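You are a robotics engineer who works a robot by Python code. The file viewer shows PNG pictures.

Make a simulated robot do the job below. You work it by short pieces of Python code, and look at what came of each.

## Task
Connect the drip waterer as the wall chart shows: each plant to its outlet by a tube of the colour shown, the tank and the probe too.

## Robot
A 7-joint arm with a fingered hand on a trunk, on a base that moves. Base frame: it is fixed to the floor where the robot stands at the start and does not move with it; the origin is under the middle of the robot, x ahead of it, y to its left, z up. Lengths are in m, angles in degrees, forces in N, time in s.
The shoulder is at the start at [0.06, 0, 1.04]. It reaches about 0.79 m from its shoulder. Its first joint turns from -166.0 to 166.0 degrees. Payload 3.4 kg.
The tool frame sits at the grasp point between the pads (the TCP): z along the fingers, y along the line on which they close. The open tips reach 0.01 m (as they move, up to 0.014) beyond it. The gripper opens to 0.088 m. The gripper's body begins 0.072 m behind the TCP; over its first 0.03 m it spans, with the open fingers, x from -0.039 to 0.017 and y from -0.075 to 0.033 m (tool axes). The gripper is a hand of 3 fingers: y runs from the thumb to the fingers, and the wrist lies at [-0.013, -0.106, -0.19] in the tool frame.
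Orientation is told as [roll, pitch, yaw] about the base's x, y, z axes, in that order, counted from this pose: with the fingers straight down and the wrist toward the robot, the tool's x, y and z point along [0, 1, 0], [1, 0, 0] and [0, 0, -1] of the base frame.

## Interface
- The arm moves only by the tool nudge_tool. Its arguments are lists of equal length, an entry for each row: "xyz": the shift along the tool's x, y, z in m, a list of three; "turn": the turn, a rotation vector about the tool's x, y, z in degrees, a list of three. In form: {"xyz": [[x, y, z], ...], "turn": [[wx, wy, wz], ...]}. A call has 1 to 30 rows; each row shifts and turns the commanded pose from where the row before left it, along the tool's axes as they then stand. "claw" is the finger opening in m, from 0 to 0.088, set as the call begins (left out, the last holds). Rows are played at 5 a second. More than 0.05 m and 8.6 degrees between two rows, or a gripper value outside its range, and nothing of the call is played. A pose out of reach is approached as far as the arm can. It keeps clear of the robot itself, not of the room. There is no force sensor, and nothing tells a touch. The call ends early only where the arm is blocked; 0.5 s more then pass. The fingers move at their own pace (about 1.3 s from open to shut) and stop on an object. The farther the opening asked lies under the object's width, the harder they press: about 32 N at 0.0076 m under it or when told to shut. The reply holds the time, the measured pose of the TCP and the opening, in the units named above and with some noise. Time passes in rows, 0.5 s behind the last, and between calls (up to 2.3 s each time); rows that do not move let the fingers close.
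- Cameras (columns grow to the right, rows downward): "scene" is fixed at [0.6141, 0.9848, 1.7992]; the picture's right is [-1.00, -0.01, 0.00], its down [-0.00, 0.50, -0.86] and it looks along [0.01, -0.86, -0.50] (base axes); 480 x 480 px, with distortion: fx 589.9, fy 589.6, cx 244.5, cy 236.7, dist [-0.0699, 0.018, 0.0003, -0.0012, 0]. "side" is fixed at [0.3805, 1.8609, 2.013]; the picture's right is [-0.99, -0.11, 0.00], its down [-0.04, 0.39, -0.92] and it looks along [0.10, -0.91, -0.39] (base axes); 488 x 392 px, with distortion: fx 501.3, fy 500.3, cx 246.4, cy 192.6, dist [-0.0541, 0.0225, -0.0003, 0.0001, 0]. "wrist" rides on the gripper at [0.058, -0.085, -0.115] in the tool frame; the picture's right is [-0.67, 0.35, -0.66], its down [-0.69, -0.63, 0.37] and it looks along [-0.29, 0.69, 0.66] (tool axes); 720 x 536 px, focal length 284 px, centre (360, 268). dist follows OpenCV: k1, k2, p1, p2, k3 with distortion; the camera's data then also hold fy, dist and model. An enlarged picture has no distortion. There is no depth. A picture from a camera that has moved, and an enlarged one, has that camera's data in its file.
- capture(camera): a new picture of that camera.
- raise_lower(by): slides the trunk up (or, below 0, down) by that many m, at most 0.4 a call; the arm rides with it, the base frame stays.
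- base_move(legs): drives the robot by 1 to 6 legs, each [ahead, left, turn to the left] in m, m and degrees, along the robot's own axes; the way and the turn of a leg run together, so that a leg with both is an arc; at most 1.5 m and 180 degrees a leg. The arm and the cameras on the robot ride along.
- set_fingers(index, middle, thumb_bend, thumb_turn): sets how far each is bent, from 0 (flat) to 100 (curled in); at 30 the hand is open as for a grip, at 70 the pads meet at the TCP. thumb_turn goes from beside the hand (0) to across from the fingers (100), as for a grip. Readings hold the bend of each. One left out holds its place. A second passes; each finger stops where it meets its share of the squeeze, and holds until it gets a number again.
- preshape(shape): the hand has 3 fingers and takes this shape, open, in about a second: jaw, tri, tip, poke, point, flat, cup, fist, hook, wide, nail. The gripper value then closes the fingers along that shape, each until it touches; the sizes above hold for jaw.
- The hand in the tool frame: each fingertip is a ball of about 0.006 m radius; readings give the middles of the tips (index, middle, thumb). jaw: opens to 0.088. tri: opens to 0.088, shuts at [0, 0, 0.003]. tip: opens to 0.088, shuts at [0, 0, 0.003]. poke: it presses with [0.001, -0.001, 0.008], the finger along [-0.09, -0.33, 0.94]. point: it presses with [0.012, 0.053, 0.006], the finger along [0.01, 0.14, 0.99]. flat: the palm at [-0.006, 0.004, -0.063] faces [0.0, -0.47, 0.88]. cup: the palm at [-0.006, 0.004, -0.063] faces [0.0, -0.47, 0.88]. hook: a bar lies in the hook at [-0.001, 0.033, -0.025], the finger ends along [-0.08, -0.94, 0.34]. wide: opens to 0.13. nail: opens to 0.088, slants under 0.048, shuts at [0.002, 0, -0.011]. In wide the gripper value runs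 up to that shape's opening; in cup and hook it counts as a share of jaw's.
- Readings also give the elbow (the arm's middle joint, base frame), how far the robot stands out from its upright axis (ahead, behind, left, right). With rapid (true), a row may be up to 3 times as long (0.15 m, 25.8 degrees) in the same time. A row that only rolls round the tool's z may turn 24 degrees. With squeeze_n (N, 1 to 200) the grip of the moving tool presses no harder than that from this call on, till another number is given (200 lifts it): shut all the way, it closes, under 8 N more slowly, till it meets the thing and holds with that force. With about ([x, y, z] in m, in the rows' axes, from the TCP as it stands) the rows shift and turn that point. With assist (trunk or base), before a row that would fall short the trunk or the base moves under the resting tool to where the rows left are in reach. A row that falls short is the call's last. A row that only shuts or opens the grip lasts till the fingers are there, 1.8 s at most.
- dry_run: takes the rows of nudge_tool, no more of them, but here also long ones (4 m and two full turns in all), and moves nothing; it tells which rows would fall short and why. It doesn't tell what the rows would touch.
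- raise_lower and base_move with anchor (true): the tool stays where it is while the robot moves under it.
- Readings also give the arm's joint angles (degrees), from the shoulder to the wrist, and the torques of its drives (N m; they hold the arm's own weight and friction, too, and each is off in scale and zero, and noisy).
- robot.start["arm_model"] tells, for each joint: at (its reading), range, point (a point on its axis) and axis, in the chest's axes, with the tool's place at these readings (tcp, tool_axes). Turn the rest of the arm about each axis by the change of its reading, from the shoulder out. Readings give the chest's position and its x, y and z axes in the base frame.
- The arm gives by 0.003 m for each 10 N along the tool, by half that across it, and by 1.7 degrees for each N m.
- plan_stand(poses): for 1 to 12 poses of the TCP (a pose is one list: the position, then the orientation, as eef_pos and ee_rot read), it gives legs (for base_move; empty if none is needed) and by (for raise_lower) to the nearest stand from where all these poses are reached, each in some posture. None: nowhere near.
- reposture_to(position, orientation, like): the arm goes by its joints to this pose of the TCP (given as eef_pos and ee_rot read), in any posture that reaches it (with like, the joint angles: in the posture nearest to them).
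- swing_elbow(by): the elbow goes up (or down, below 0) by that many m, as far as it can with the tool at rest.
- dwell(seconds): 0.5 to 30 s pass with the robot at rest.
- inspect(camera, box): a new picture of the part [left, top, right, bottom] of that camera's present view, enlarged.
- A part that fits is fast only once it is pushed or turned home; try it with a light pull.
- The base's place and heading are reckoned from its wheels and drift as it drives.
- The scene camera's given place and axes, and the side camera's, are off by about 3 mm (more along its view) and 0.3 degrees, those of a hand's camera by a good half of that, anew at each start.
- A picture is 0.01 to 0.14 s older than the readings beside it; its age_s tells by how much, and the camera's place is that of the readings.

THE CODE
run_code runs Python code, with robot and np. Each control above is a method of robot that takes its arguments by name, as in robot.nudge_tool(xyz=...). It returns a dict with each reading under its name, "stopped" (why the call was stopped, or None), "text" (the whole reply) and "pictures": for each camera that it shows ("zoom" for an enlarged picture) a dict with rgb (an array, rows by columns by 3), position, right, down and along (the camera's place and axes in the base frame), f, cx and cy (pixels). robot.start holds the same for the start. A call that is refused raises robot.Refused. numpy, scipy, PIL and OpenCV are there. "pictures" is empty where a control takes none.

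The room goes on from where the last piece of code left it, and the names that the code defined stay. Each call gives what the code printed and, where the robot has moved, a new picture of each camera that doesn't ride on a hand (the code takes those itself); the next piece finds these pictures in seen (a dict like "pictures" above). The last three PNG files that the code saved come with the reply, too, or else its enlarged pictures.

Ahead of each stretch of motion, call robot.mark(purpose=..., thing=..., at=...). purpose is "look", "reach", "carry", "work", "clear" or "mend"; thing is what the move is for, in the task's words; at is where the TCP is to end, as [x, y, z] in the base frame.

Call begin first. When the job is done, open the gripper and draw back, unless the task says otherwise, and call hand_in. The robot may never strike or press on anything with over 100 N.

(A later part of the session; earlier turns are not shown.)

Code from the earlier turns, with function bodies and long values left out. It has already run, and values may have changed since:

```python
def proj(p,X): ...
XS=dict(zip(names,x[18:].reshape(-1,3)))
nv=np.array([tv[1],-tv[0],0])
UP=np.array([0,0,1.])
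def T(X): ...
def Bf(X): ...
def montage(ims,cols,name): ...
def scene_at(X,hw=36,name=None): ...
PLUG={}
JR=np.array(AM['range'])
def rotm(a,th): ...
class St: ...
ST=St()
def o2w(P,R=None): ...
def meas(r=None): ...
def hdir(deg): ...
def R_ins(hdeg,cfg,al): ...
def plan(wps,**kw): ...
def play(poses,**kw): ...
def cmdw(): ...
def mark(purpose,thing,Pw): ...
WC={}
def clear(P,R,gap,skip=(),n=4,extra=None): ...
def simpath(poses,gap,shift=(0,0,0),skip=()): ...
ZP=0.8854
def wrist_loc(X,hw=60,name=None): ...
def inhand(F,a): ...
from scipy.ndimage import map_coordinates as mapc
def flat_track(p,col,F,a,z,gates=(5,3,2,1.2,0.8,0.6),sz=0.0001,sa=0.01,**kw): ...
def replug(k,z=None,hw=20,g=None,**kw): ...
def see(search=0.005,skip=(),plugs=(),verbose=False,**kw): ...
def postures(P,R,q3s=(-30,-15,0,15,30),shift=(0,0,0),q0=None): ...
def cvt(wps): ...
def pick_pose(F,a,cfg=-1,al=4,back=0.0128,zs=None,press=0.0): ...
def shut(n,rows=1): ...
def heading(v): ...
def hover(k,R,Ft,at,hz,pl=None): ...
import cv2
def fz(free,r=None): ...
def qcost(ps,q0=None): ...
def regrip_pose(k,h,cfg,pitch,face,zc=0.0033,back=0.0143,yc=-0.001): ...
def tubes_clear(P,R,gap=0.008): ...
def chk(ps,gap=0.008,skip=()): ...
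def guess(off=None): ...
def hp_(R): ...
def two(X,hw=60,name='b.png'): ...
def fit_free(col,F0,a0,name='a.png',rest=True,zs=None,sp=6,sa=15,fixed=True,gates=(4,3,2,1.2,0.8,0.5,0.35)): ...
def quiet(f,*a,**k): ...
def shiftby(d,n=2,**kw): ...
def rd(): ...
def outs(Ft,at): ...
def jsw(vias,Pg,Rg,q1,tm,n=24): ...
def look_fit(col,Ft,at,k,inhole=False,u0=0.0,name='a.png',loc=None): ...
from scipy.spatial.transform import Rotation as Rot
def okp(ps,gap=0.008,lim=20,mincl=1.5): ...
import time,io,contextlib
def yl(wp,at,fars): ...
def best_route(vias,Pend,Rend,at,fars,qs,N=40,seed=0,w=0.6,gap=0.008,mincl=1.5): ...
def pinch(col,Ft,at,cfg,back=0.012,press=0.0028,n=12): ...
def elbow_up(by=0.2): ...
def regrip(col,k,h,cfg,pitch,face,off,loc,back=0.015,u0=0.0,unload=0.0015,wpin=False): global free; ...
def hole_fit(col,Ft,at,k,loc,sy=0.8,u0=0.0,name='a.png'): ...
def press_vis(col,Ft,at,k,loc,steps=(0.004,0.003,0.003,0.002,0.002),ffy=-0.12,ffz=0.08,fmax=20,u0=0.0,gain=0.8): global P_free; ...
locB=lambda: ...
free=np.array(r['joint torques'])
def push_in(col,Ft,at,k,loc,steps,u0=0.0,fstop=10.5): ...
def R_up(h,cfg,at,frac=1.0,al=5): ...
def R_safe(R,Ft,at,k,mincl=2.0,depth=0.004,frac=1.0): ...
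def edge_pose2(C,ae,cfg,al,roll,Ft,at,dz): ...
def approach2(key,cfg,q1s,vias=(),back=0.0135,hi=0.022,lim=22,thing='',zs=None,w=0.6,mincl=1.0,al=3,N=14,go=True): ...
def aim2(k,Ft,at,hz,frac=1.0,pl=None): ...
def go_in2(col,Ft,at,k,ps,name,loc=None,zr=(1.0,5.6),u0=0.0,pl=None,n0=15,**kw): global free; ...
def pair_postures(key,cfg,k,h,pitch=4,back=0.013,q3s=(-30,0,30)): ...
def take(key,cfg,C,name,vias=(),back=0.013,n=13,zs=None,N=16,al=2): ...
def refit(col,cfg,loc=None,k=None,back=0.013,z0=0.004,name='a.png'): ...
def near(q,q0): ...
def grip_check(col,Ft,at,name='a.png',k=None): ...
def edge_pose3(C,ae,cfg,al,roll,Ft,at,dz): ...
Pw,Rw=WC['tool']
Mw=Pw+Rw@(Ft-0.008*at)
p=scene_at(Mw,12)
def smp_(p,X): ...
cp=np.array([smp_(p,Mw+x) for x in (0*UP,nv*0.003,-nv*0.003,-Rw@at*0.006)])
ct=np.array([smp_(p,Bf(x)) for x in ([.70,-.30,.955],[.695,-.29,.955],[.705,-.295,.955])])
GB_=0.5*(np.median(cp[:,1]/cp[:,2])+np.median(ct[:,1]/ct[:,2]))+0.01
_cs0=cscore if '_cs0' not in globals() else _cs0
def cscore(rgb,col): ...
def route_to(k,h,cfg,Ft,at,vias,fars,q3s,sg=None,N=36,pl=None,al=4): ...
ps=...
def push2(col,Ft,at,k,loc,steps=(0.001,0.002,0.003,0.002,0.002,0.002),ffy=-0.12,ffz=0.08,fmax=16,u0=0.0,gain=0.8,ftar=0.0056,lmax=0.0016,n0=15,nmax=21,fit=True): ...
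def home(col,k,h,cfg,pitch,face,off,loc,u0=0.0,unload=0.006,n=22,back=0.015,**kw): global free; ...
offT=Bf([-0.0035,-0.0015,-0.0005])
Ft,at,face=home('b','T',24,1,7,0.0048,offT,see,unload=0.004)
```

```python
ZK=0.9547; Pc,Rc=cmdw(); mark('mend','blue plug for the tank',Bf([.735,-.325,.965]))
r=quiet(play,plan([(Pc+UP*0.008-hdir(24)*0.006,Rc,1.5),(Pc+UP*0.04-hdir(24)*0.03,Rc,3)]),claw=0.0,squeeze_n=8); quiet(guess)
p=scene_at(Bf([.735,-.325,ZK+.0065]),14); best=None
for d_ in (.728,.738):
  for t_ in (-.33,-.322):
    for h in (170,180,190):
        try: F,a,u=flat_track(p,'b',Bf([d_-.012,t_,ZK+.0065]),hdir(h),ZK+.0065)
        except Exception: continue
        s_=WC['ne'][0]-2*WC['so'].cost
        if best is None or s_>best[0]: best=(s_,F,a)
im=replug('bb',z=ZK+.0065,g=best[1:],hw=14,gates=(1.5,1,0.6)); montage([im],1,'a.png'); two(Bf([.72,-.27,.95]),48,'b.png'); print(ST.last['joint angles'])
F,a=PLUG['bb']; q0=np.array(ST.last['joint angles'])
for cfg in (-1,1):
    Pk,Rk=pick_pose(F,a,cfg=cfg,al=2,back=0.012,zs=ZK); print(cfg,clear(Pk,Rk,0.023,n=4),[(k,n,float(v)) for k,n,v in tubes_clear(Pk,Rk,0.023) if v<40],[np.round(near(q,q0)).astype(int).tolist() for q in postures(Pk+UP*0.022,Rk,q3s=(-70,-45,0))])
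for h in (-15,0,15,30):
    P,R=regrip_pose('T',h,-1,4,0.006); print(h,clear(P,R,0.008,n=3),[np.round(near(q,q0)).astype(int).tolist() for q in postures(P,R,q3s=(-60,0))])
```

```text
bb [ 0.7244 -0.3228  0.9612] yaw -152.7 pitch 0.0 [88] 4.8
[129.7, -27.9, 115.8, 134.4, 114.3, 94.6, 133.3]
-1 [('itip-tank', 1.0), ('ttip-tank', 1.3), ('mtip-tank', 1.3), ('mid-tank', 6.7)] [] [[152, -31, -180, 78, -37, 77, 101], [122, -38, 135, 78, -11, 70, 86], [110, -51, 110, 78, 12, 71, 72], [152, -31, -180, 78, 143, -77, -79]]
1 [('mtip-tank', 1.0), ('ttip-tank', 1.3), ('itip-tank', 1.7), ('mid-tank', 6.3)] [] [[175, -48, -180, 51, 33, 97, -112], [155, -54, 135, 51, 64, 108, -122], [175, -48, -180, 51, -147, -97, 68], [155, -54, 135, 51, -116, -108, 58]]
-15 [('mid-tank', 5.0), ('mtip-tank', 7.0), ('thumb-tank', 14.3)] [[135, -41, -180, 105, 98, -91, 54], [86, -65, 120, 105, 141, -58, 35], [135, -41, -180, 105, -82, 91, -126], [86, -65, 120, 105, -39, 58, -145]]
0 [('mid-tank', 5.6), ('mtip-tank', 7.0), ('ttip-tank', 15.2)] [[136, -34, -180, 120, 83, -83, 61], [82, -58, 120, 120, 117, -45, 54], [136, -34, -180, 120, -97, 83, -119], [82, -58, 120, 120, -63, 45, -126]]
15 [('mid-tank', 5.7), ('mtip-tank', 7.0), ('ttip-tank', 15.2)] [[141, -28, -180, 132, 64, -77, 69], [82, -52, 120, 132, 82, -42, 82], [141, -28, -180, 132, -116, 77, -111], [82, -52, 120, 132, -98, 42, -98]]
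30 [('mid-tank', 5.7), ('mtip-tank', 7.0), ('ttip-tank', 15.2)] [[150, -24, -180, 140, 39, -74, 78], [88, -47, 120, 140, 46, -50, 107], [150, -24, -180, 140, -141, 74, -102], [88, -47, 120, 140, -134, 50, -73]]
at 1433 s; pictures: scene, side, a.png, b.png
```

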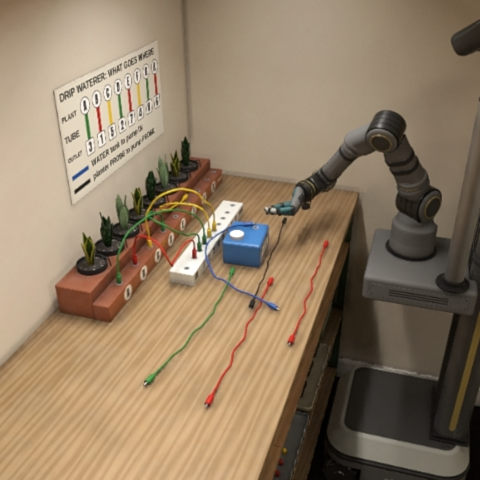

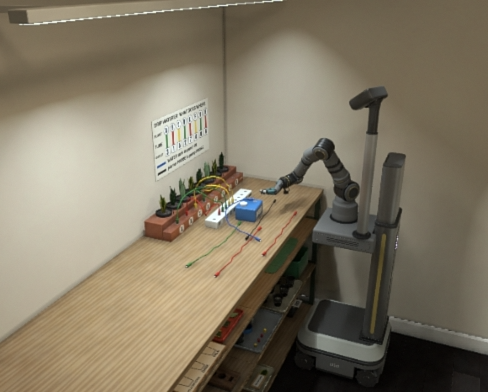

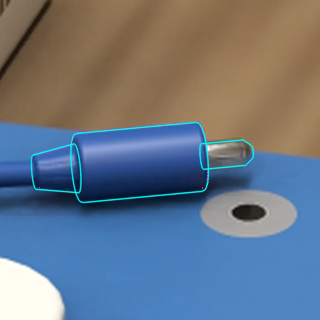

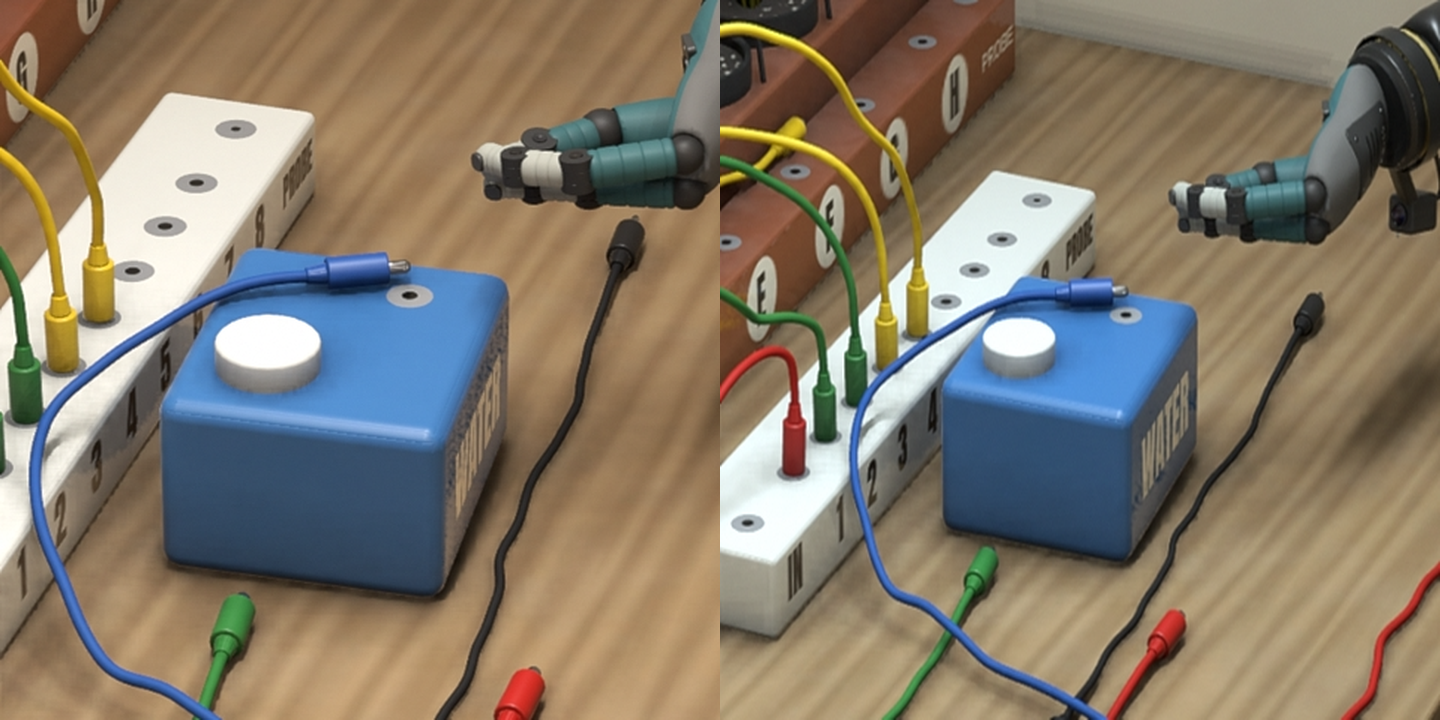

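```python
def edge_seat(col,Ft,at,C,zt=3.5,n=13,nmax=8,u0=0.0):
    Ft,at,z,al_=grip_check(col,Ft,at,name='c.png'); Pw,Rw=WC['tool']; e=C-(Pw+Rw@(Ft-0.012*at)); a=Rw@at; e-=a*(e@a); print('  to edge',np.round(T(e)*1000,1),WC['ne'])
    if np.linalg.norm(e)>0.012 or WC['ne'][0]<33: print('NOT PRESSED'); return Ft,at,None
    Pc,Rc=cmdw(); tot=max(0.001,(z-zt)/1000); quiet(play,plan([(Pc+e+UP*0.002,Rc,1.5),(Pc+e-UP*tot*0.5,Rc,1.5)])); shiftby(-UP*tot*0.5,1.5,claw=0.0,squeeze_n=4)
    for i in range(nmax):
        Ft,at,z,al_=grip_check(col,Ft,at,name='b.png')
        if z<zt+0.3 or WC['ne'][0]<33: break
        s=0.0012 if z>zt+2 else 0.0007; shiftby(-UP*s,1); tot+=s
    print('  pressed',round(tot,4),rd()); shiftby(UP*0.001,1,claw=0.0,squeeze_n=n-1); shiftby(UP*(0.009+tot),2.5,claw=0.0,squeeze_n=n); Ft,at,z,al_=grip_check(col,Ft,at); print('  mean out',round(outs(Ft,at),2)); return Ft,at,z
def home(col,k,h,cfg,pitch,face,off,loc,u0=0.0,unload=0.006,n=22,back=0.015,zt=0.0027,**kw):
    global free
    Ft,at,e=regrip(col,k,h,cfg,pitch,face,off,loc,back=back,u0=u0,unload=unload)
    for tr in range(3):
        Pw,Rw=WC['tool']; Fw,aw=Pw+Rw@Ft,Rw@at; G=XS[k]+UP*((Fw-XS[k])[2]+back); e=0.75*G+0.25*(Fw-back*aw)-(Pw+Rw@np.array([-0.002,-0.0008,zt])) if tr==0 else e
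        if not(np.linalg.norm(e)<0.005 and sum(WC['ne'])>52 and WC['ne'][1]>15 and np.hypot(aw[0],aw[1])<0.16): print('HALT',e); return Ft,at,None
        if np.linalg.norm(e)>0.0006: r=shiftby(e,1.5); free=np.array(r['joint torques'])
        quiet(shut,8); quiet(loc); Ft,at=inhand(Fw,aw); Ft,at,a,face=hole_fit(col,Ft,at,k,loc,u0=u0,sy=1.5); z=(Ft-back*at)[2]
        if 0.0015<z<0.0046 or tr==2: break
        Pc,Rc=cmdw(); r=quiet(play,plan([(Pc,Rc,2)]),claw=0.018,squeeze_n=7); e=WC['tool'][1][:,2]*(z-0.003)
    if not 0.001<z<0.005: print('HALT z'); return Ft,at,None
    quiet(shut,15); quiet(shut,n)
    return press_vis(col,Ft,at,k,loc,u0=u0,**kw)
def press_vis(col,Ft,at,k,loc,steps=(0.003,0.003,0.003,0.002,0.002,0.002),ffy=-0.12,ffz=0.08,fmax=20,u0=0.0,gain=0.7,ftar=0.0006):
    global P_free
    P_free=(cmdw()[0].copy(),cmdw()[1].copy()); tot=0; Ft,at,a,face=hole_fit(col,Ft,at,k,loc,u0=u0)
    for s in steps:
        z=(Ft-0.014*at)[2]
        if not -0.0003<z<0.0056 or sum(WC['ne'])<40: print('grip going',round(z*1000,1)); break
        Pc,Rc=cmdw(); l=np.array([a[0],a[1],0])*(face+0.016)*gain; l*=min(1,0.0016/max(np.linalg.norm(l),1e-9)); hz=Rc[:,2]*[1,1,0]; hz/=np.linalg.norm(hz); w=Rc@np.array([-0.013,-0.106,-0.19]); ax=np.cross(w,UP); ax/=np.linalg.norm(ax)
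        if (z-0.003)*(l@hz)<0 and abs(z-0.003)>0.0012: l=l-hz*(l@hz)*0.7
        z0=rd()[2]; r=quiet(play,plan([(Pc+l+s*(ffy*Rc[:,1]+ffz*hz-UP),rotm(ax,np.radians(s*1000*0.22))@Rc,1.5)])); tot+=s; f=fz(free)
        print('push',round(tot*1000,1),'dz',round((rd()[2]-z0)*1000,1),rd(),'force',f,'tip x',np.array(r['fingertips'])[:,0]*1000,'pitch',hp_(o2w(*meas())[1])[1:3],r['stopped'])
        Ft,at,a,face=hole_fit(col,Ft,at,k,loc,u0=u0)
        if r['stopped'] or f[2]>fmax or face<ftar or np.hypot(a[0],a[1])>0.16: break
    WC['tot']=tot; return Ft,at,face
p=scene_at(Bf([.70,-.335,.955]),18); s=_cs0(p['rgb'],'b'); E=[]
for d_ in (.685,.69,.695,.70,.705):
    ts=np.arange(-.36,-.325,0.0002); U=np.array([proj(p,Bf([d_,t_,ZK-0.0008])) for t_ in ts]); v=mapc(s,[U[:,1],U[:,0]],order=1); E.append(ts[np.argmax(v>0)]-0.0023)
print('right edge',np.round(E,4)); tR=float(np.median(E))
q0=np.array(ST.last['joint angles']); F,a=PLUG['bb']; Pk,Rk=pick_pose(F,a,cfg=-1,al=2,back=0.012,zs=ZK); qa=[near(q,q0) for q in postures(Pk+UP*0.022,Rk,q3s=(-55,)) if q[5]>0][0]
g=take('bb',-1,[(0,qa,qa)],'blue plug for the tank',vias=[(0.4,Bf([.70,-.35,1.03]))],back=0.012,zs=ZK)
if g:
    Ft,at,z=g; aR=hdir(182.7)
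    if z>4.3 and abs(tR+.343)<0.007:
        CeR=Bf([.735,tR+0.035*0.047+0.0043,ZK+.0065]); Pe,Re=edge_pose3(CeR,aR,-1,4,-10,Ft,at,0.005); Pw,Rw=WC['tool']; ps=plan(cvt([(Pe+UP*0.008,Re,4),(Pe,Re,1.5)]))
        if okp(ps): mark('carry','blue plug for the tank',Pe); r=quiet(play,ps); Ft,at,z=edge_seat('b',Ft,at,CeR,zt=3.3)
print(ST.last['joint angles'])
```

```text
right edge [-0.3429 -0.3439 -0.3437 -0.3433 -0.3431]
qcost (np.float64(5.160377284332185), np.float64(320.5943191768229), np.float64(75.28287356241447), 9.440157128780835e-05, [107, -65, 93, 78, 33, 75, 61])
sim (27, [('itip-tank', 23.4), ('ttip-tank', 23.5), ('mtip-tank', 23.7), ('mid-tank', 29.1), ('index-tank', 41.9)], [107, -65, 93, 78, 33, 75, 61], 0.0001)
tubes {'g3': ('itip', 117.5), 'y2': ('index', 97.8), 'y1': ('index', 82.0), 'g1': ('thumb', 140.2)}
None [106.6, -65.6, 92.3, 78.0, 33.6, 75.5, 60.1]
[ 0.7247 -0.3224  0.9612] head -148.6 slope 1.8 [0, 101] 6.8 [0.09 0.63 0.35 1.51 0.93]
[-12.6   0.1  27.1] [-0.995  0.07   0.066]
[106.6, -65.6, 92.3, 78.0, 33.6, 75.5, 60.1]
at 1441 s; pictures: scene, side, a.png
```

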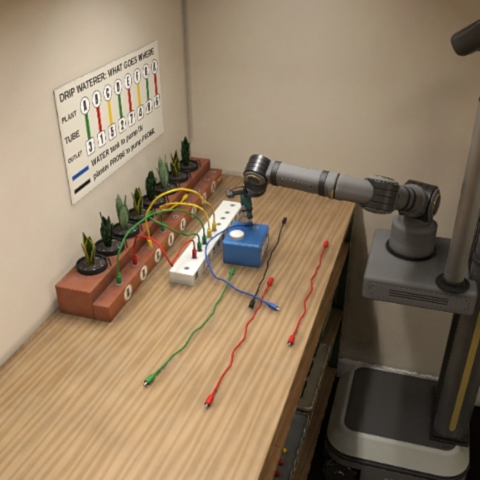

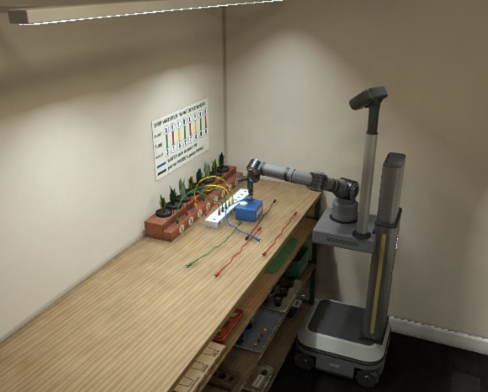

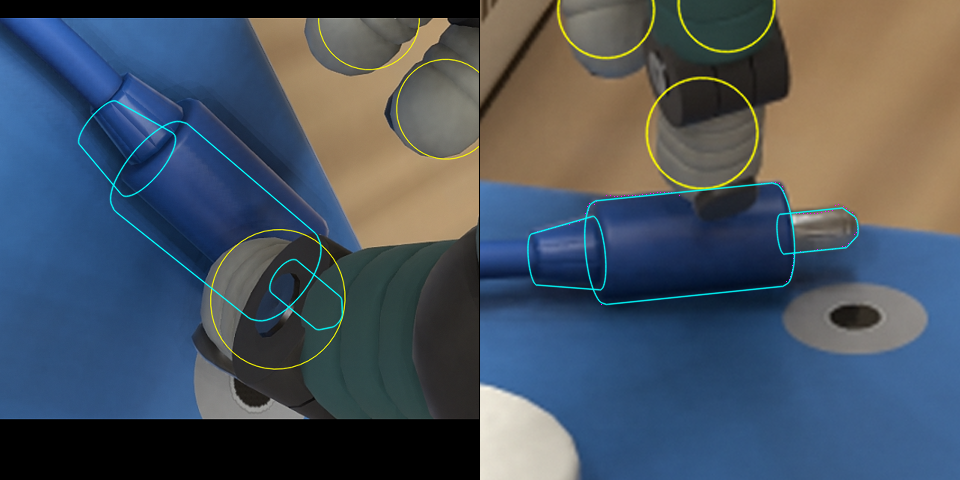

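```python
see(); F,a=PLUG['bb']; wz=wrist_loc(F-0.012*a,50); A_=cv2.GaussianBlur(np.asarray(wz['rgb']).astype(np.float32),(0,0),1.0); m=_cs0(wz['rgb'],'b')>0.03; v=(A_[...,1]/(A_[...,2]+1e-3))[m]; hh,ee=np.histogram(v,bins=np.arange(0.38,0.76,0.02)); print(dict(zip(np.round(ee,2).tolist(),hh.tolist())))
th=cv2.threshold(np.uint8(np.clip(v*255,0,255)),0,255,cv2.THRESH_OTSU)[0]/255; GBw=float(th)+0.008; print(GBw)
def cscore(rgb,col):
    s0=_cs0(rgb,col)
    if col!='b' or not WC.get('tankbg'): return s0
    a=cv2.GaussianBlur(np.asarray(rgb).astype(np.float32),(0,0),1.0); return np.minimum(s0,((GBw if a.shape[1]==720 else GB_)*a[...,2]-a[...,1])/(a.sum(2)+8)*3)
F,a=fit_free('b',F,a,zs=ZK,name='c.png'); f,b=inhand(F,a); print(np.round(f*1000,1),np.round(b,3),T(WC['tool'][0]-cmdw()[0])*1000)
if WC['ne'][0]>55 and WC['so'].cost<35:
    PLUG['bb']=(F,a); FOFF=WC['tool'][0]-cmdw()[0]; Ft,at=inhand(F,a); Ft,at,z,al_=pinch('b',Ft,at,-1,back=0.012,n=13); aR=hdir(182.7)
    if z>4.3 and WC['ne'][0]>35:
        CeR=Bf([.735,tR+0.035*0.047+0.0043,ZK+.0065]); Pe,Re=edge_pose3(CeR,aR,-1,4,-10,Ft,at,0.005); Pw,Rw=WC['tool']; ps=plan(cvt([(Pe+UP*0.008,Re,4),(Pe,Re,1.5)]))
        if okp(ps): mark('carry','blue plug for the tank',Pe); r=quiet(play,ps); Ft,at,z=edge_seat('b',Ft,at,CeR,zt=3.3)
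print(ST.last['joint angles'])
```

```text
loc ['6', '7'] cost 0.8 tool-reading mm [-1.3 -0.2 -0.6] tool-cmd [-2.6 -0.3 -0.3] sd [0.46 0.88 0.95] rot [-0.04 -0.03 -0.03]
{0.38: 0, 0.4: 0, 0.42: 12, 0.44: 94, 0.46: 491, 0.48: 4321, 0.5: 6404, 0.52: 5430, 0.54: 12315, 0.56: 14928, 0.58: 14663, 0.6: 18544, 0.62: 31783, 0.64: 83578, 0.66: 25579, 0.68: 5429, 0.7: 2768, 0.72: 1658}
0.608
[ 0.7249 -0.3242  0.9603] head -152.5 slope 0.0 [68, 104] 14.1 [0.09 0.1  0.11 0.65 0.23]
[-12.2   3.   27.9] [-0.999  0.002  0.037] [-2.5825 -0.3408 -0.3389]
down [ 0.7394 -0.3198  0.9652] [-1.  -1.7  3.1] None
  t 1447.1 z 5.59 al 2.6 ay -0.05 face x -14.1 out [0.6 4.1 3.7] n [40, 80] gap 0.0061
qcost (np.float64(4.260378021327497), np.float64(68.35041673278616), np.float64(74.2), 3.132482947782124e-05, [120, -66, 96, 67, 39, 91, 75])
sim (7, [('itip-tank', 6.7), ('mtip-tank', 7.8), ('ttip-tank', 8.6), ('index-tank', 15.7), ('mid-tank', 19.7)], [120, -66, 96, 67, 39, 91, 75], 0.0)
tubes {'g3': ('cam', 91.5), 'y2': ('cam', 91.7), 'y1': ('cam', 45.4), 'g1': ('cam', 132.5)}
  t 1448.9 z 5.28 al 3.5 ay -0.01 face x -14.7 out [0.2 3.9 3.4] n [29, 69] gap 0.0061
  to edge [-0.1  0.2 -6. ] [29, 69]
NOT PRESSED
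[120.2, -66.4, 96.1, 67.8, 39.0, 90.7, 74.9]
at 1449 s; pictures: scene, side, a.png, c.png
```

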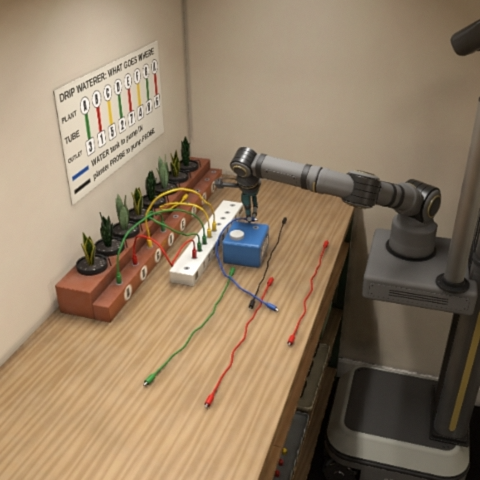

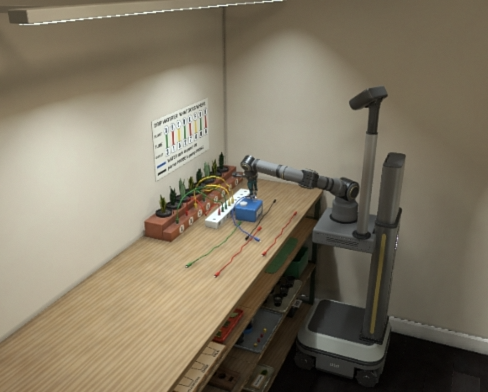

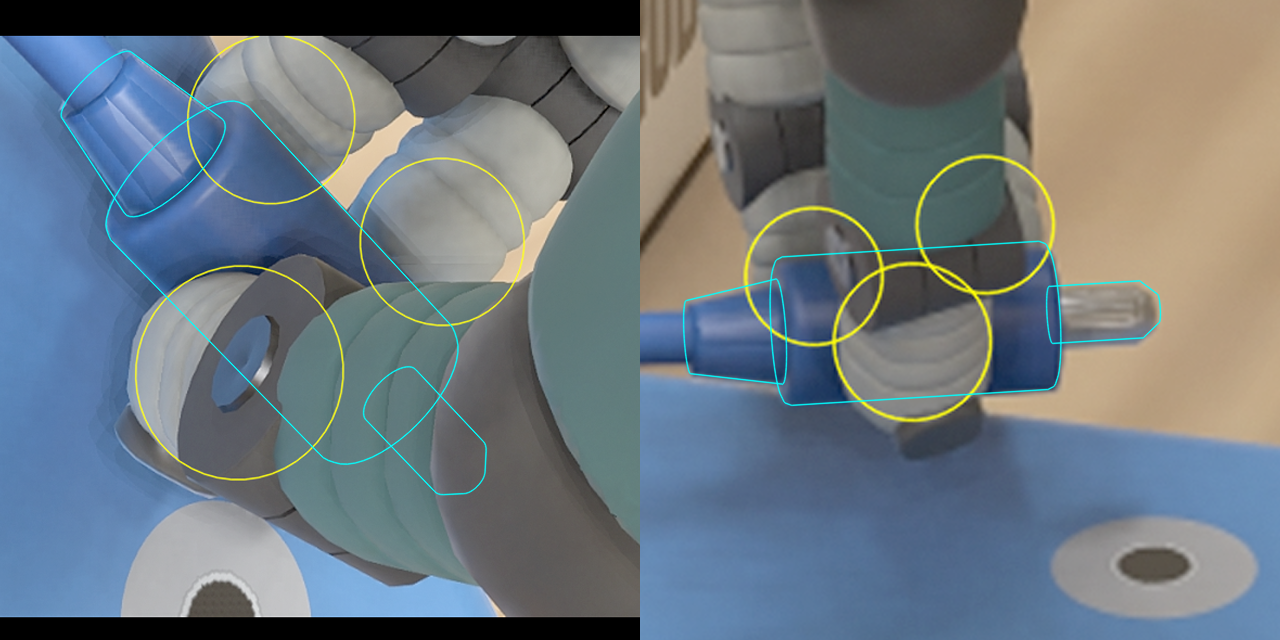

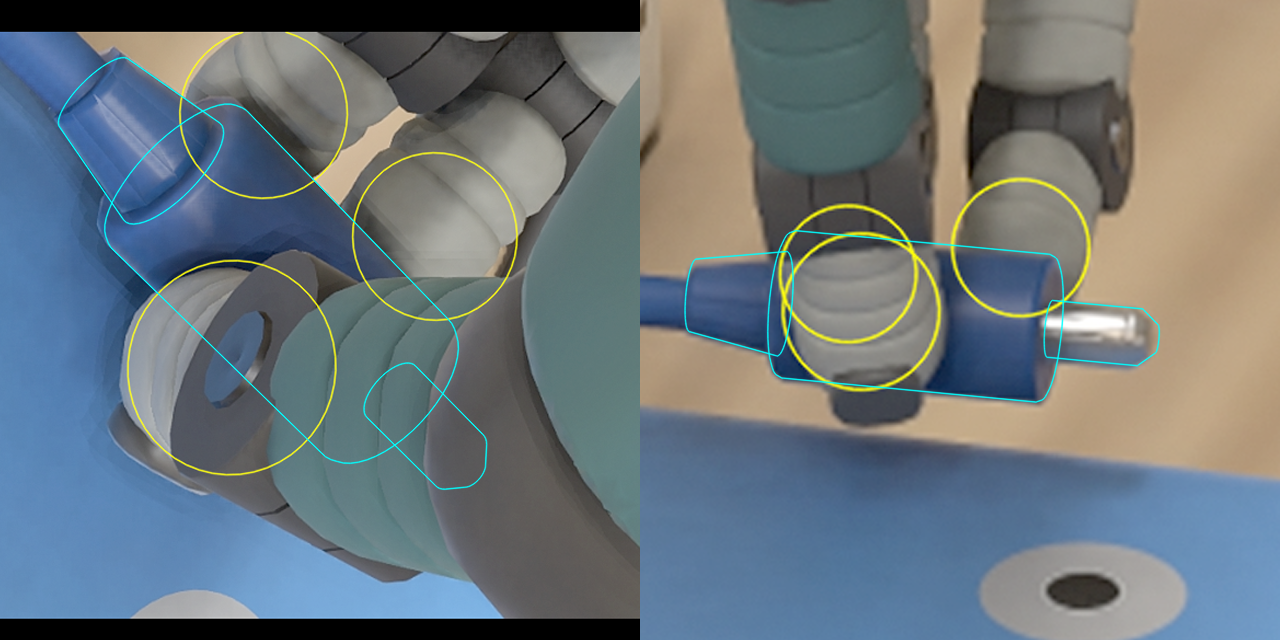

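```python
def good(m=55): return sum(WC['ne'])>=m and WC['ne'][0]>=15
def edge_seat(col,Ft,at,C,zt=3.5,n=13,nmax=8,u0=0.0):
    Ft,at,z,al_=grip_check(col,Ft,at,name='c.png'); Pw,Rw=WC['tool']; e=C-(Pw+Rw@(Ft-0.012*at)); a=Rw@at; e-=a*(e@a); print('  to edge',np.round(T(e)*1000,1),WC['ne'])
    if np.linalg.norm(e)>0.012 or not good(): print('NOT PRESSED'); return Ft,at,None
    Pc,Rc=cmdw(); tot=max(0.001,(z-zt)/1000); quiet(play,plan([(Pc+e+UP*0.002,Rc,1.5),(Pc+e-UP*tot*0.5,Rc,1.5)])); shiftby(-UP*tot*0.5,1.5,claw=0.0,squeeze_n=4)
    for i in range(nmax):
        Ft,at,z,al_=grip_check(col,Ft,at,name='b.png')
        if z<zt+0.3 or not good(45): break
        s=0.0012 if z>zt+2 else 0.0007; shiftby(-UP*s,1); tot+=s
    print('  pressed',round(tot,4),rd()); shiftby(UP*0.001,1,claw=0.0,squeeze_n=n-1); shiftby(UP*(0.009+tot),2.5,claw=0.0,squeeze_n=n); Ft,at,z,al_=grip_check(col,Ft,at); print('  mean out',round(outs(Ft,at),2)); return Ft,at,(z if good() else None)
def go_in2(col,Ft,at,k,ps,name,loc=None,zr=(0.3,5.6),u0=0.0,pl=None,n0=15,**kw):
    global free
    loc=loc or see
    if ps:
        mark('carry',name,XS[k]+UP*0.03); r=quiet(play,ps)
        if r['stopped']: print('STOPPED',r['stopped']); return Ft,at,None
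    Ft,at,e=look_fit(col,Ft,at,k,loc=loc,u0=u0)
    if good(30): Ft,at,e=look_fit(col,Ft,at,k,loc=loc,u0=u0)
    z=(Ft-0.012*at)[2]*1000
    if not(zr[0]<z<zr[1] and good(50) and np.linalg.norm(e[:2])<0.009): print('HALT'); return Ft,at,None
    mark('work',name,XS[k]+UP*0.018); P2,R2=aim2(k,Ft,at,0.0025,pl=pl); r=quiet(play,plan([(P2,R2,2)]),claw=0.0,squeeze_n=n0); free=np.array(r['joint torques'])
    Ft,at,e=look_fit(col,Ft,at,k,loc=loc,u0=u0); z=(Ft-0.012*at)[2]*1000
    if not(zr[0]-0.4<z<zr[1]+0.4 and good(50) and np.linalg.norm(e[:2])<0.003): print('HALT'); return Ft,at,None
    Pc,Rc=cmdw(); r=quiet(play,plan([(Pc-e+UP*0.0006,Rc,1.5),(Pc-e-UP*0.003,Rc,1.5)])); print('  mouth',rd(),fz(free))
    return push2(col,Ft,at,k,loc,u0=u0,n0=n0,**kw)
Ft,at,z=edge_seat('b',Ft,at,CeR,zt=3.3)
if z and 1.0<z<4.8:
    ps=route_to('T',18,-1,Ft,at,[(0.3,Bf([.735,-.335,.995])),(0.6,Bf([.725,-.325,1.005])),(0.87,Bf([.712,-.318,1.0]))],[Bf([.78,-.15,ZP])]*3,(-60,-75),sg=-1)
    if ps: Ft,at,face=go_in2('b',Ft,at,'T',ps,'blue plug into the tank',n0=14,nmax=16,ftar=0.005); two(XS['T']+UP*0.015,14,'b.png')
```

```text
t 1448.9 z 5.34 al 3.4 ay -0.01 face x -14.7 out [0.3 4.  3.5] n [28, 69] gap 0.0061
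  to edge [-0.1  0.2 -6. ] [28, 69]
  t 1451.3 z 5.03 al 5.3 ay 0.04 face x -14.4 out [1.2 3.2 1.5] n [38, 53] gap 0.0067
  t 1452.1 z 4.83 al 5.3 ay 0.05 face x -14.3 out [1.  3.5 1.3] n [34, 56] gap 0.0067
  t 1453.0 z 4.34 al 5.3 ay 0.05 face x -14.1 out [0.3 3.  0.8] n [38, 55] gap 0.0067
  t 1453.8 z 5.09 al 23.6 ay 0.24 face x -11.2 out [-1.3  5.9  1. ] n [30, 39] gap 0.0067
  t 1454.4 z 4.81 al 24.5 ay 0.26 face x -11.1 out [-1.7  5.8  0.7] n [32, 38] gap 0.0067
  t 1455.1 z 4.83 al 24.3 ay 0.26 face x -10.9 out [-1.6  5.7  0.8] n [31, 38] gap 0.0067
  t 1455.8 z 3.62 al 23.7 ay 0.25 face x -10.7 out [-2.6  4.6 -0.1] n [33, 36] gap 0.0069
  t 1456.5 z 3.52 al 23.6 ay 0.25 face x -10.5 out [-2.7  4.5 -0.2] n [37, 38] gap 0.0069
  pressed 0.0069 [ 0.7379 -0.3407  0.9626]
  t 1458.5 z 2.81 al 3.5 ay 0.04 face x -13.1 out [-2.6  0.1  0.6] n [43, 53] gap 0.0063
  mean out -0.3
tilt at end [-0. -0.] [18, 4, -2, -162] [('mid-tank', -0.0), ('mtip-tank', 1.8), ('ttip-tank', 10.8)] [[69, -78, 105, 134, 80, -15, 101], [83, -48, 120, 134, 73, -43, 88]]
no route 18
at 1459 s; pictures: scene, side, c.png, b.png, a.png
```

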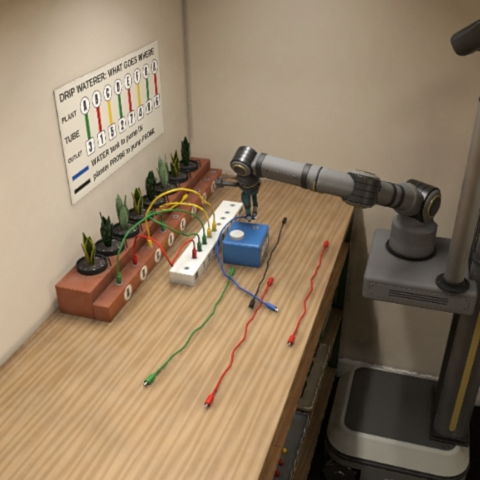

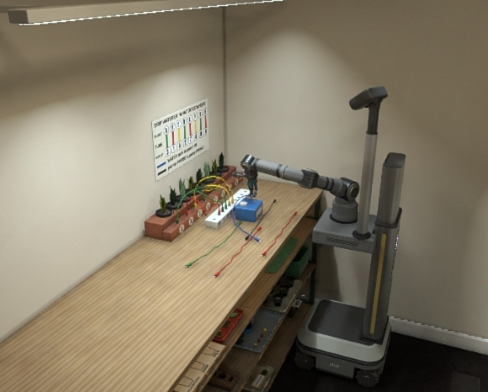

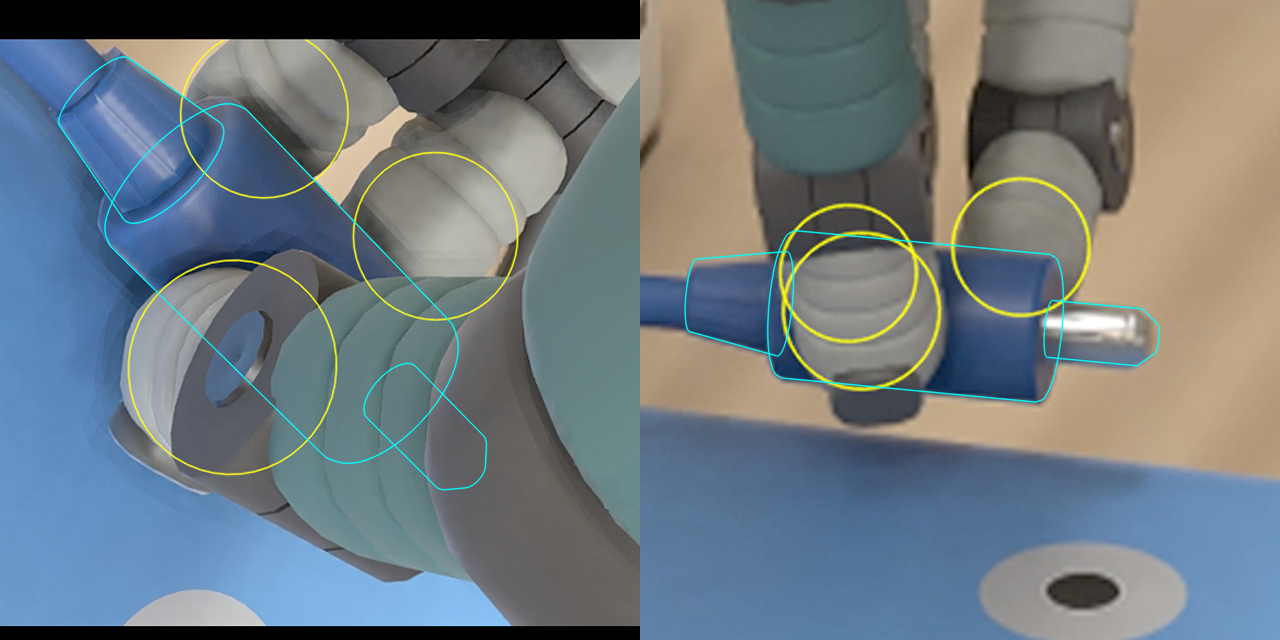

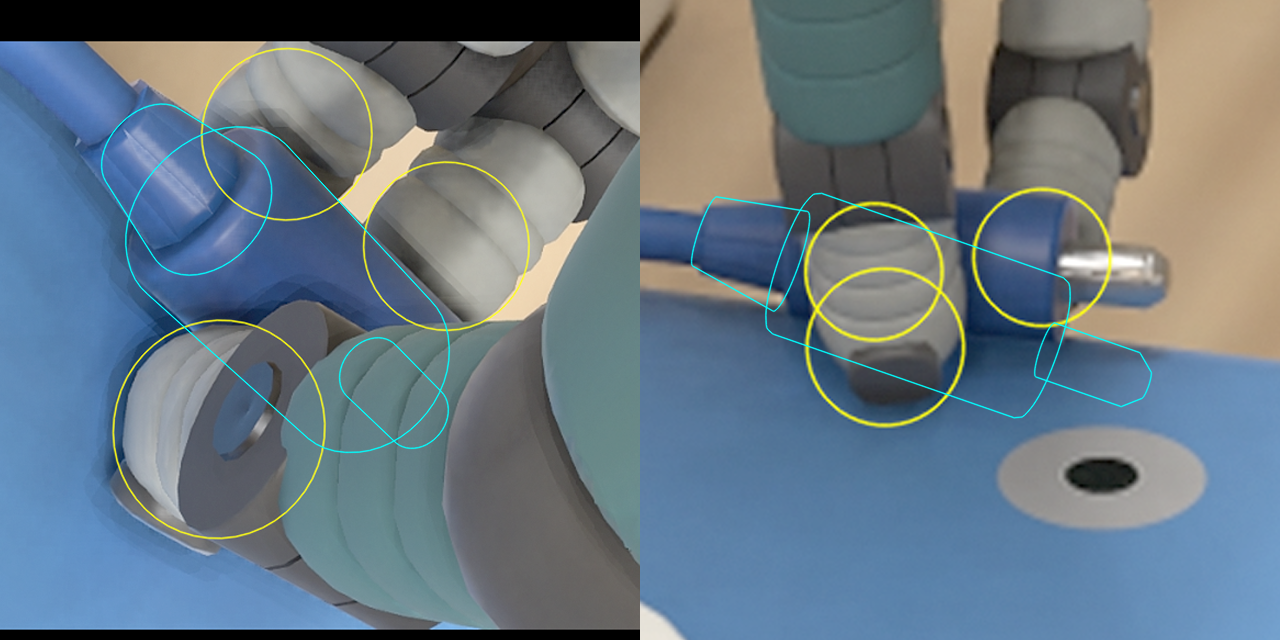

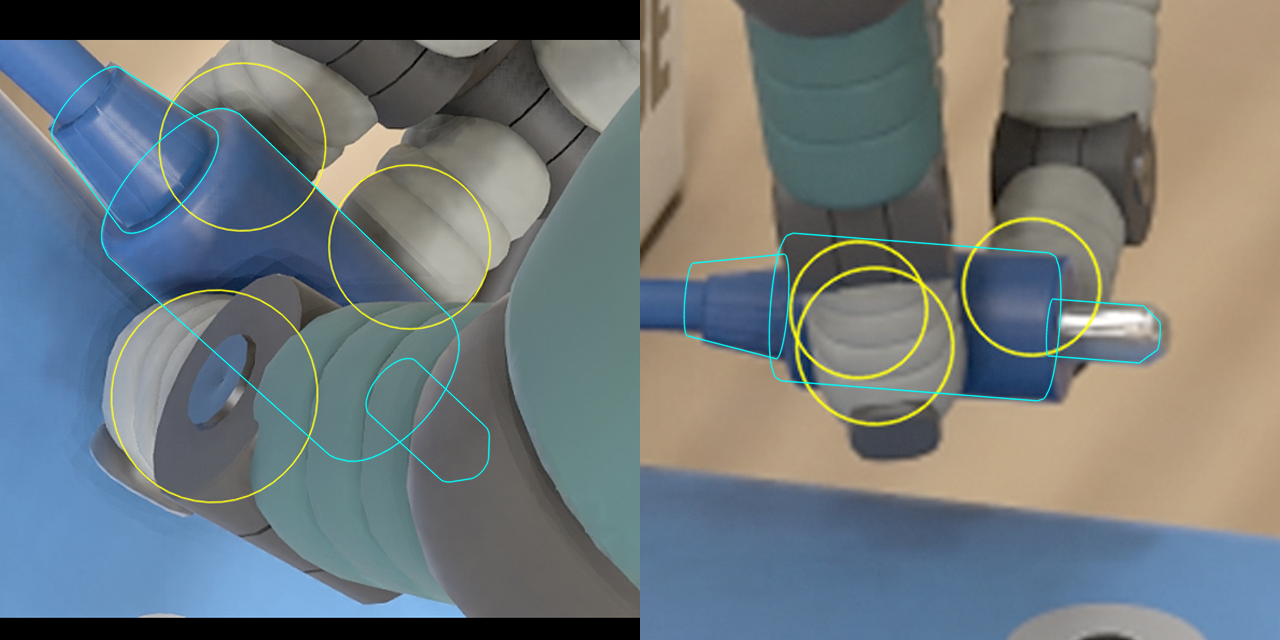

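```python
def route_to(k,hs,cfg,Ft,at,vias,fars,q3s,sg=None,N=60,pl=None,al=4,lim=20,ntest=30,w=0.6,mincl=1.5,wh=0.0):
    q0=np.array(ST.last['joint angles'],float); rng=np.random.default_rng(0); G=[]; t0=time.time()
    for h in np.atleast_1d(hs):
        Rend=R_safe(R_ins(h,cfg,al),Ft,at,k,mincl=1.0,depth=0.003); Pend=hover(k,Rend,Ft,at,0.005,pl)
        for q in postures(Pend,Rend,q3s=q3s):
            q=near(q,q0)
            if (sg is None or q[5]*sg>0) and np.minimum(q-JR[:,0],JR[:,1]-q).min()>4: G.append((np.abs(q-q0)[[2,4,5,6]].sum(),h,Pend,Rend,q))
    if not G: print('no posture'); return None
    G.sort(key=lambda g:g[0]); G=[g for g in G if g[0]<G[0][0]+90][:6]; print([(int(g[1]),np.round(g[4]).astype(int).tolist()) for g in G]); C=[]
    for i in range(N):
        _,h,Pend,Rend,q1=G[i%len(G)]; tm=[(0,1)]+[(rng.uniform(0.02,0.4),rng.uniform(0.55,0.9)) for _ in range(3)]
        wp=jsw(vias,Pend,Rend,q1,tm); y=yl(wp,at,fars); rot=sum(np.degrees(Rot.from_matrix(wp[j][1].T@wp[j+1][1]).magnitude()) for j in range(len(wp)-1))
        c=np.sqrt((y[:,2]**2).mean())+0.5*np.abs(y[:-4,2]).max()+0.4*np.abs(y[:,1]).mean()+rot/400+wh*abs(h-np.atleast_1d(hs)[0])
        if min(clear(P,R,0.008,n=1)[0][1] for P,R,_ in wp[1::2])>mincl: C.append((c,rot,h,q1,wp))
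    C.sort(key=lambda x:x[0]); bad=[]
    for c,rot,h,q1,wp in C[:ntest]:
        ps=plan(cvt([(P,R,w) for P,R,_ in wp])); q=qcost(ps)
        if q[0]<lim and q[3]<0.001 and simpath(ps,0.008)[1][0][1]>mincl and np.minimum(np.array(q[4])-JR[:,0],JR[:,1]-np.array(q[4])).min()>3:
            print('h',h,'cost',round(c,2),'rot',round(rot),round(time.time()-t0,1),'s','end clear',clear(wp[-1][0]-UP*0.01,wp[-1][1],0.008,n=3)); print('plug',[(round(heading(R@at)),round(np.degrees(np.arcsin(-(R@at)[2])))) for P,R,_ in wp[1::2]]); print('out',np.round(yl(wp,at,fars)[1::2,2],2)); chk(ps,0.008); WC['h']=h; return ps
        bad.append((int(h),round(q[0]),round(q[3],3),q[4][4:]))
    print('no route',len(C),bad[:12]); return None
print(ST.last['fingertips'],ST.last['bend']); quiet(guess)
ps=route_to('T',(18,8,28),-1,Ft,at,[(0.3,Bf([.735,-.335,.995])),(0.6,Bf([.725,-.325,1.005])),(0.87,Bf([.712,-.318,1.0]))],[Bf([.78,-.15,ZP])]*3,(-60,-45,-30),sg=-1,lim=24)
if ps: Ft,at,face=go_in2('b',Ft,at,'T',ps,'blue plug into the tank',n0=14,nmax=16,ftar=0.005); two(XS['T']+UP*0.015,14,'b.png')
```

```text
[[0.0057, 0.0078, 0.005], [-0.0094, 0.0103, 0.0032], [0.0003, -0.0111, 0.0021]] [66.0, 68.0, 66.0, 100.0]
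[(28, [88, -44, 120, 139, 49, -48, 104]), (18, [83, -48, 120, 134, 73, -43, 88]), (28, [103, -32, 135, 139, 48, -59, 92]), (18, [98, -35, 135, 134, 68, -56, 82]), (8, [82, -52, 120, 126, 99, -42, 69]), (8, [95, -39, 135, 126, 88, -56, 70])]
h 8 cost 1.64 rot 147 16.5 s end clear [('mid-tank', -0.2), ('mtip-tank', 1.8), ('ttip-tank', 10.8)]
plug [(-173, 5), (-176, 15), (-180, 24), (167, 30), (153, 33), (141, 36), (131, 40), (125, 50), (121, 67), (-63, 86), (-21, 88), (109, 90)]
out [0.44 0.55 0.64 0.75 0.83 0.87 0.89 0.84 0.67 0.42 0.42 0.43]
qcost (np.float64(9.68491721095647), np.float64(472.29347088410975), np.float64(1.0792855481295252), 9.612578056565385e-05, [72, -74, 107, 126, 124, -23, 56])
sim (23, [('mid-tank', 10.1), ('mtip-tank', 12.2), ('itip-tank', 12.4), ('ttip-tank', 15.6), ('palm-tank', 20.9)], [72, -74, 107, 126, 124, -23, 56], 0.0001)
tubes {'g3': ('cam', 100.1), 'y2': ('cam', 98.6), 'y1': ('cam', 52.4), 'g1': ('cam', 142.8)}
  tip [-6.91  0.91  3.83] tilt [-10.6   5. ] Mt [-1.5  0.2  1.9] al -6.1 [80, 85] 13.4 t-c [-5.1 -0.4 -1.5] gap 0.007
  tip [-6.95  0.96  3.87] tilt [-10.7   5. ] Mt [-1.5  0.2  1.8] al -6.1 [80, 85] 12.3 t-c [-5.  -0.4 -1.5] gap 0.007
  tip [ 0.52 -0.51  1.62] tilt [ 1.4 -1.2] Mt [-2.1  0.5  2. ] al -5.2 [69, 75] 9.6 t-c [-5.3 -0.2 -1.9] gap 0.0072
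  mouth [ 0.7125 -0.3155  0.9781] [-0.8  0.4  2.9]
   face 7.6 tilt [ 1.9 -1.3] Mt [-1.9  0.8  1.5] al -4.8 [69, 74] 8.7
push 1.0 n 14.0 dz -1.9 [ 0.7137 -0.316   0.9762] force [-0.8  0.6  4.4] tip x [  3.7 -10.4   0.1] pitch [-6, 4] None
   face 6.9 tilt [ 1.3 -1. ] Mt [-1.7  0.8  1.5] al -5.4 [70, 75] 10.0
push 3.0 n 14.0 dz -1.7 [ 0.7151 -0.3145  0.9745] force [-0.6  1.   6.1] tip x [ 4.6 -9.1  0.1] pitch [-6, 4] None
   face 5.4 tilt [ 0.2 -0.8] Mt [-0.7  0.1  0.7] al -6.0 [70, 76] 10.8
push 6.0 n 16.0 dz -2.7 [ 0.7146 -0.3167  0.9718] force [-2.5  1.2 10.2] tip x [  6.9 -10.1   0.1] pitch [-5, 4] None
   face 4.6 tilt [-1.1 -0.9] Mt [-0.5 -0.   1. ] al -6.6 [64, 75] 10.6
at 1470 s; pictures: scene, side, a.png, b.png
```

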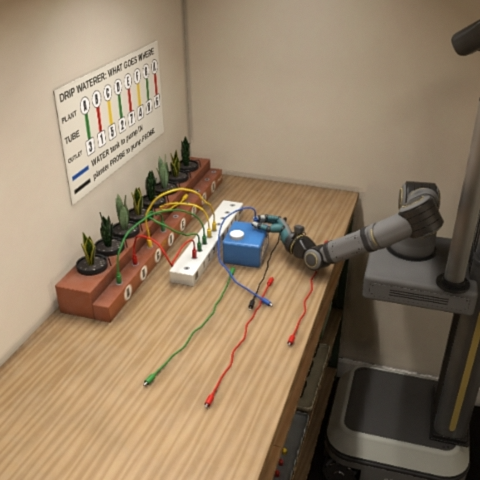

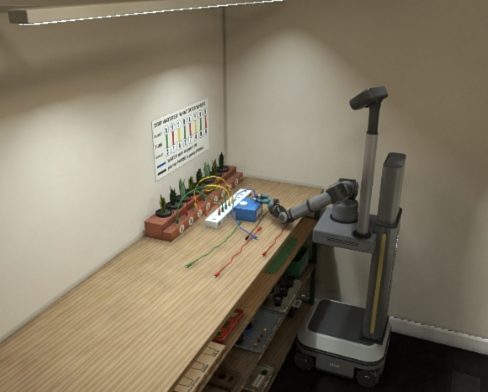

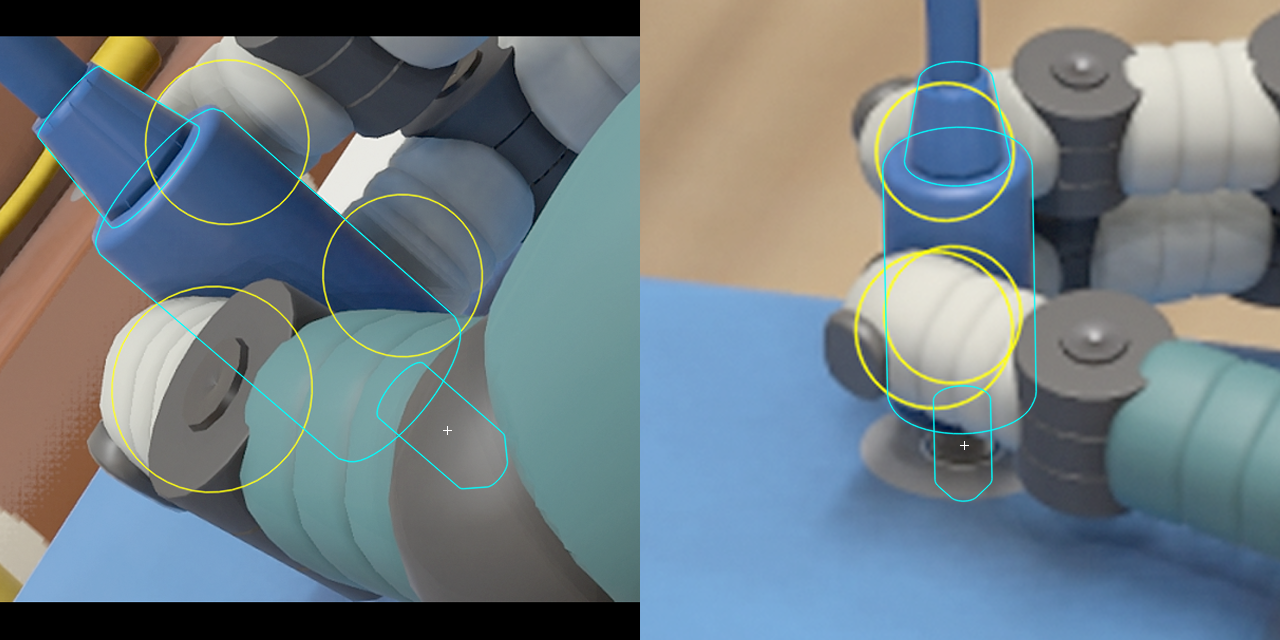

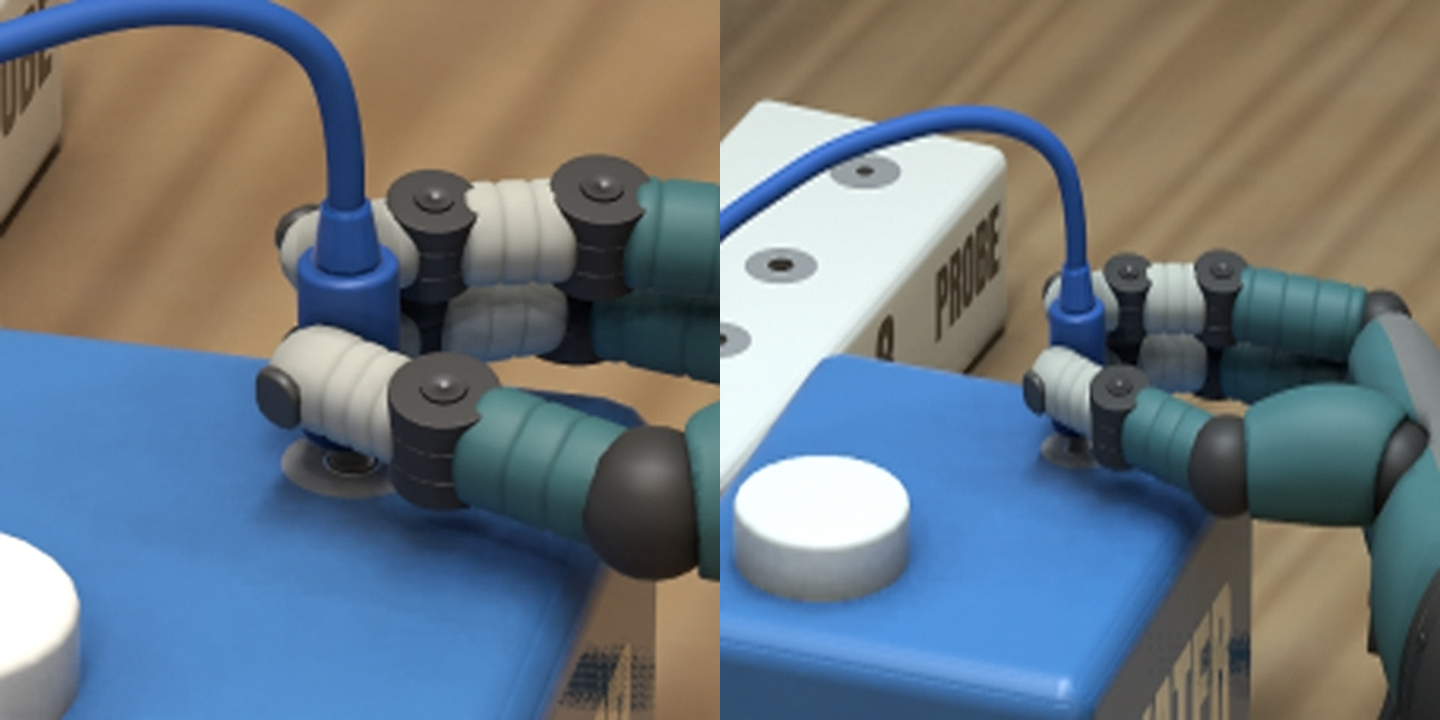

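```python
offT=Bf([-0.0048,-0.0003,-0.0015])
Ft,at,face=home('b','T',8,-1,4,0.0046,offT,see,unload=0.006,back=0.0145); two(XS['T']+UP*0.015,14,'b.png')
```

```text
clear [('mid-tank', -0.1), ('mtip-tank', 1.2), ('ttip-tank', 9.3)]
  grip point [-2.1 -0.4  4.6] face [0.1 0.2 4.6] tilt [-1.8 -1.2] [97, 77] 11.9 t-c [-5.7  0.5 -1.4]
   face 4.7 tilt [-3.6 -1. ] Mt [-4.4 -1.6  2.7] al 0.2 [70, 81] 12.3
   face 4.6 tilt [-3.4  0.5] Mt [-4.7 -1.3  2.3] al 0.6 [46, 80] 10.5
push 3.0 dz 0.6 [ 0.7141 -0.3183  0.977 ] force [-1.7  0.7  9. ] tip x [ 5.3 -8.2  0.6] pitch [4, 0] None
   face 4.6 tilt [-3.3  0.9] Mt [-4.4 -1.   2.8] al 1.0 [44, 80] 10.0
push 6.0 dz -2.0 [ 0.7133 -0.3176  0.975 ] force [-2.5 -0.6 13.2] tip x [ 5.4 -8.2  0.6] pitch [5, -1] None
   face 4.2 tilt [1.8 1.4] Mt [-3.2 -1.1  2.1] al 6.4 [45, 70] 9.7
push 9.0 dz -3.9 [ 0.7125 -0.3171  0.9711] force [-3.1 -1.  11.9] tip x [ 5.3 -8.2  2.5] pitch [5, -1] None
   face 1.2 tilt [1.9 2.2] Mt [-2.5 -0.7  1.8] al 7.4 [52, 75] 10.1
push 11.0 dz -0.5 [ 0.7135 -0.317   0.9706] force [-4.2 -0.8 16.8] tip x [ 5.3 -8.2  0.5] pitch [6, -1] None
   face -0.5 tilt [1.1 0.7] Mt [-2.7 -0.3  1.7] al 7.0 [52, 76] 9.0
at 1478 s; pictures: scene, side, a.png, b.png
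```

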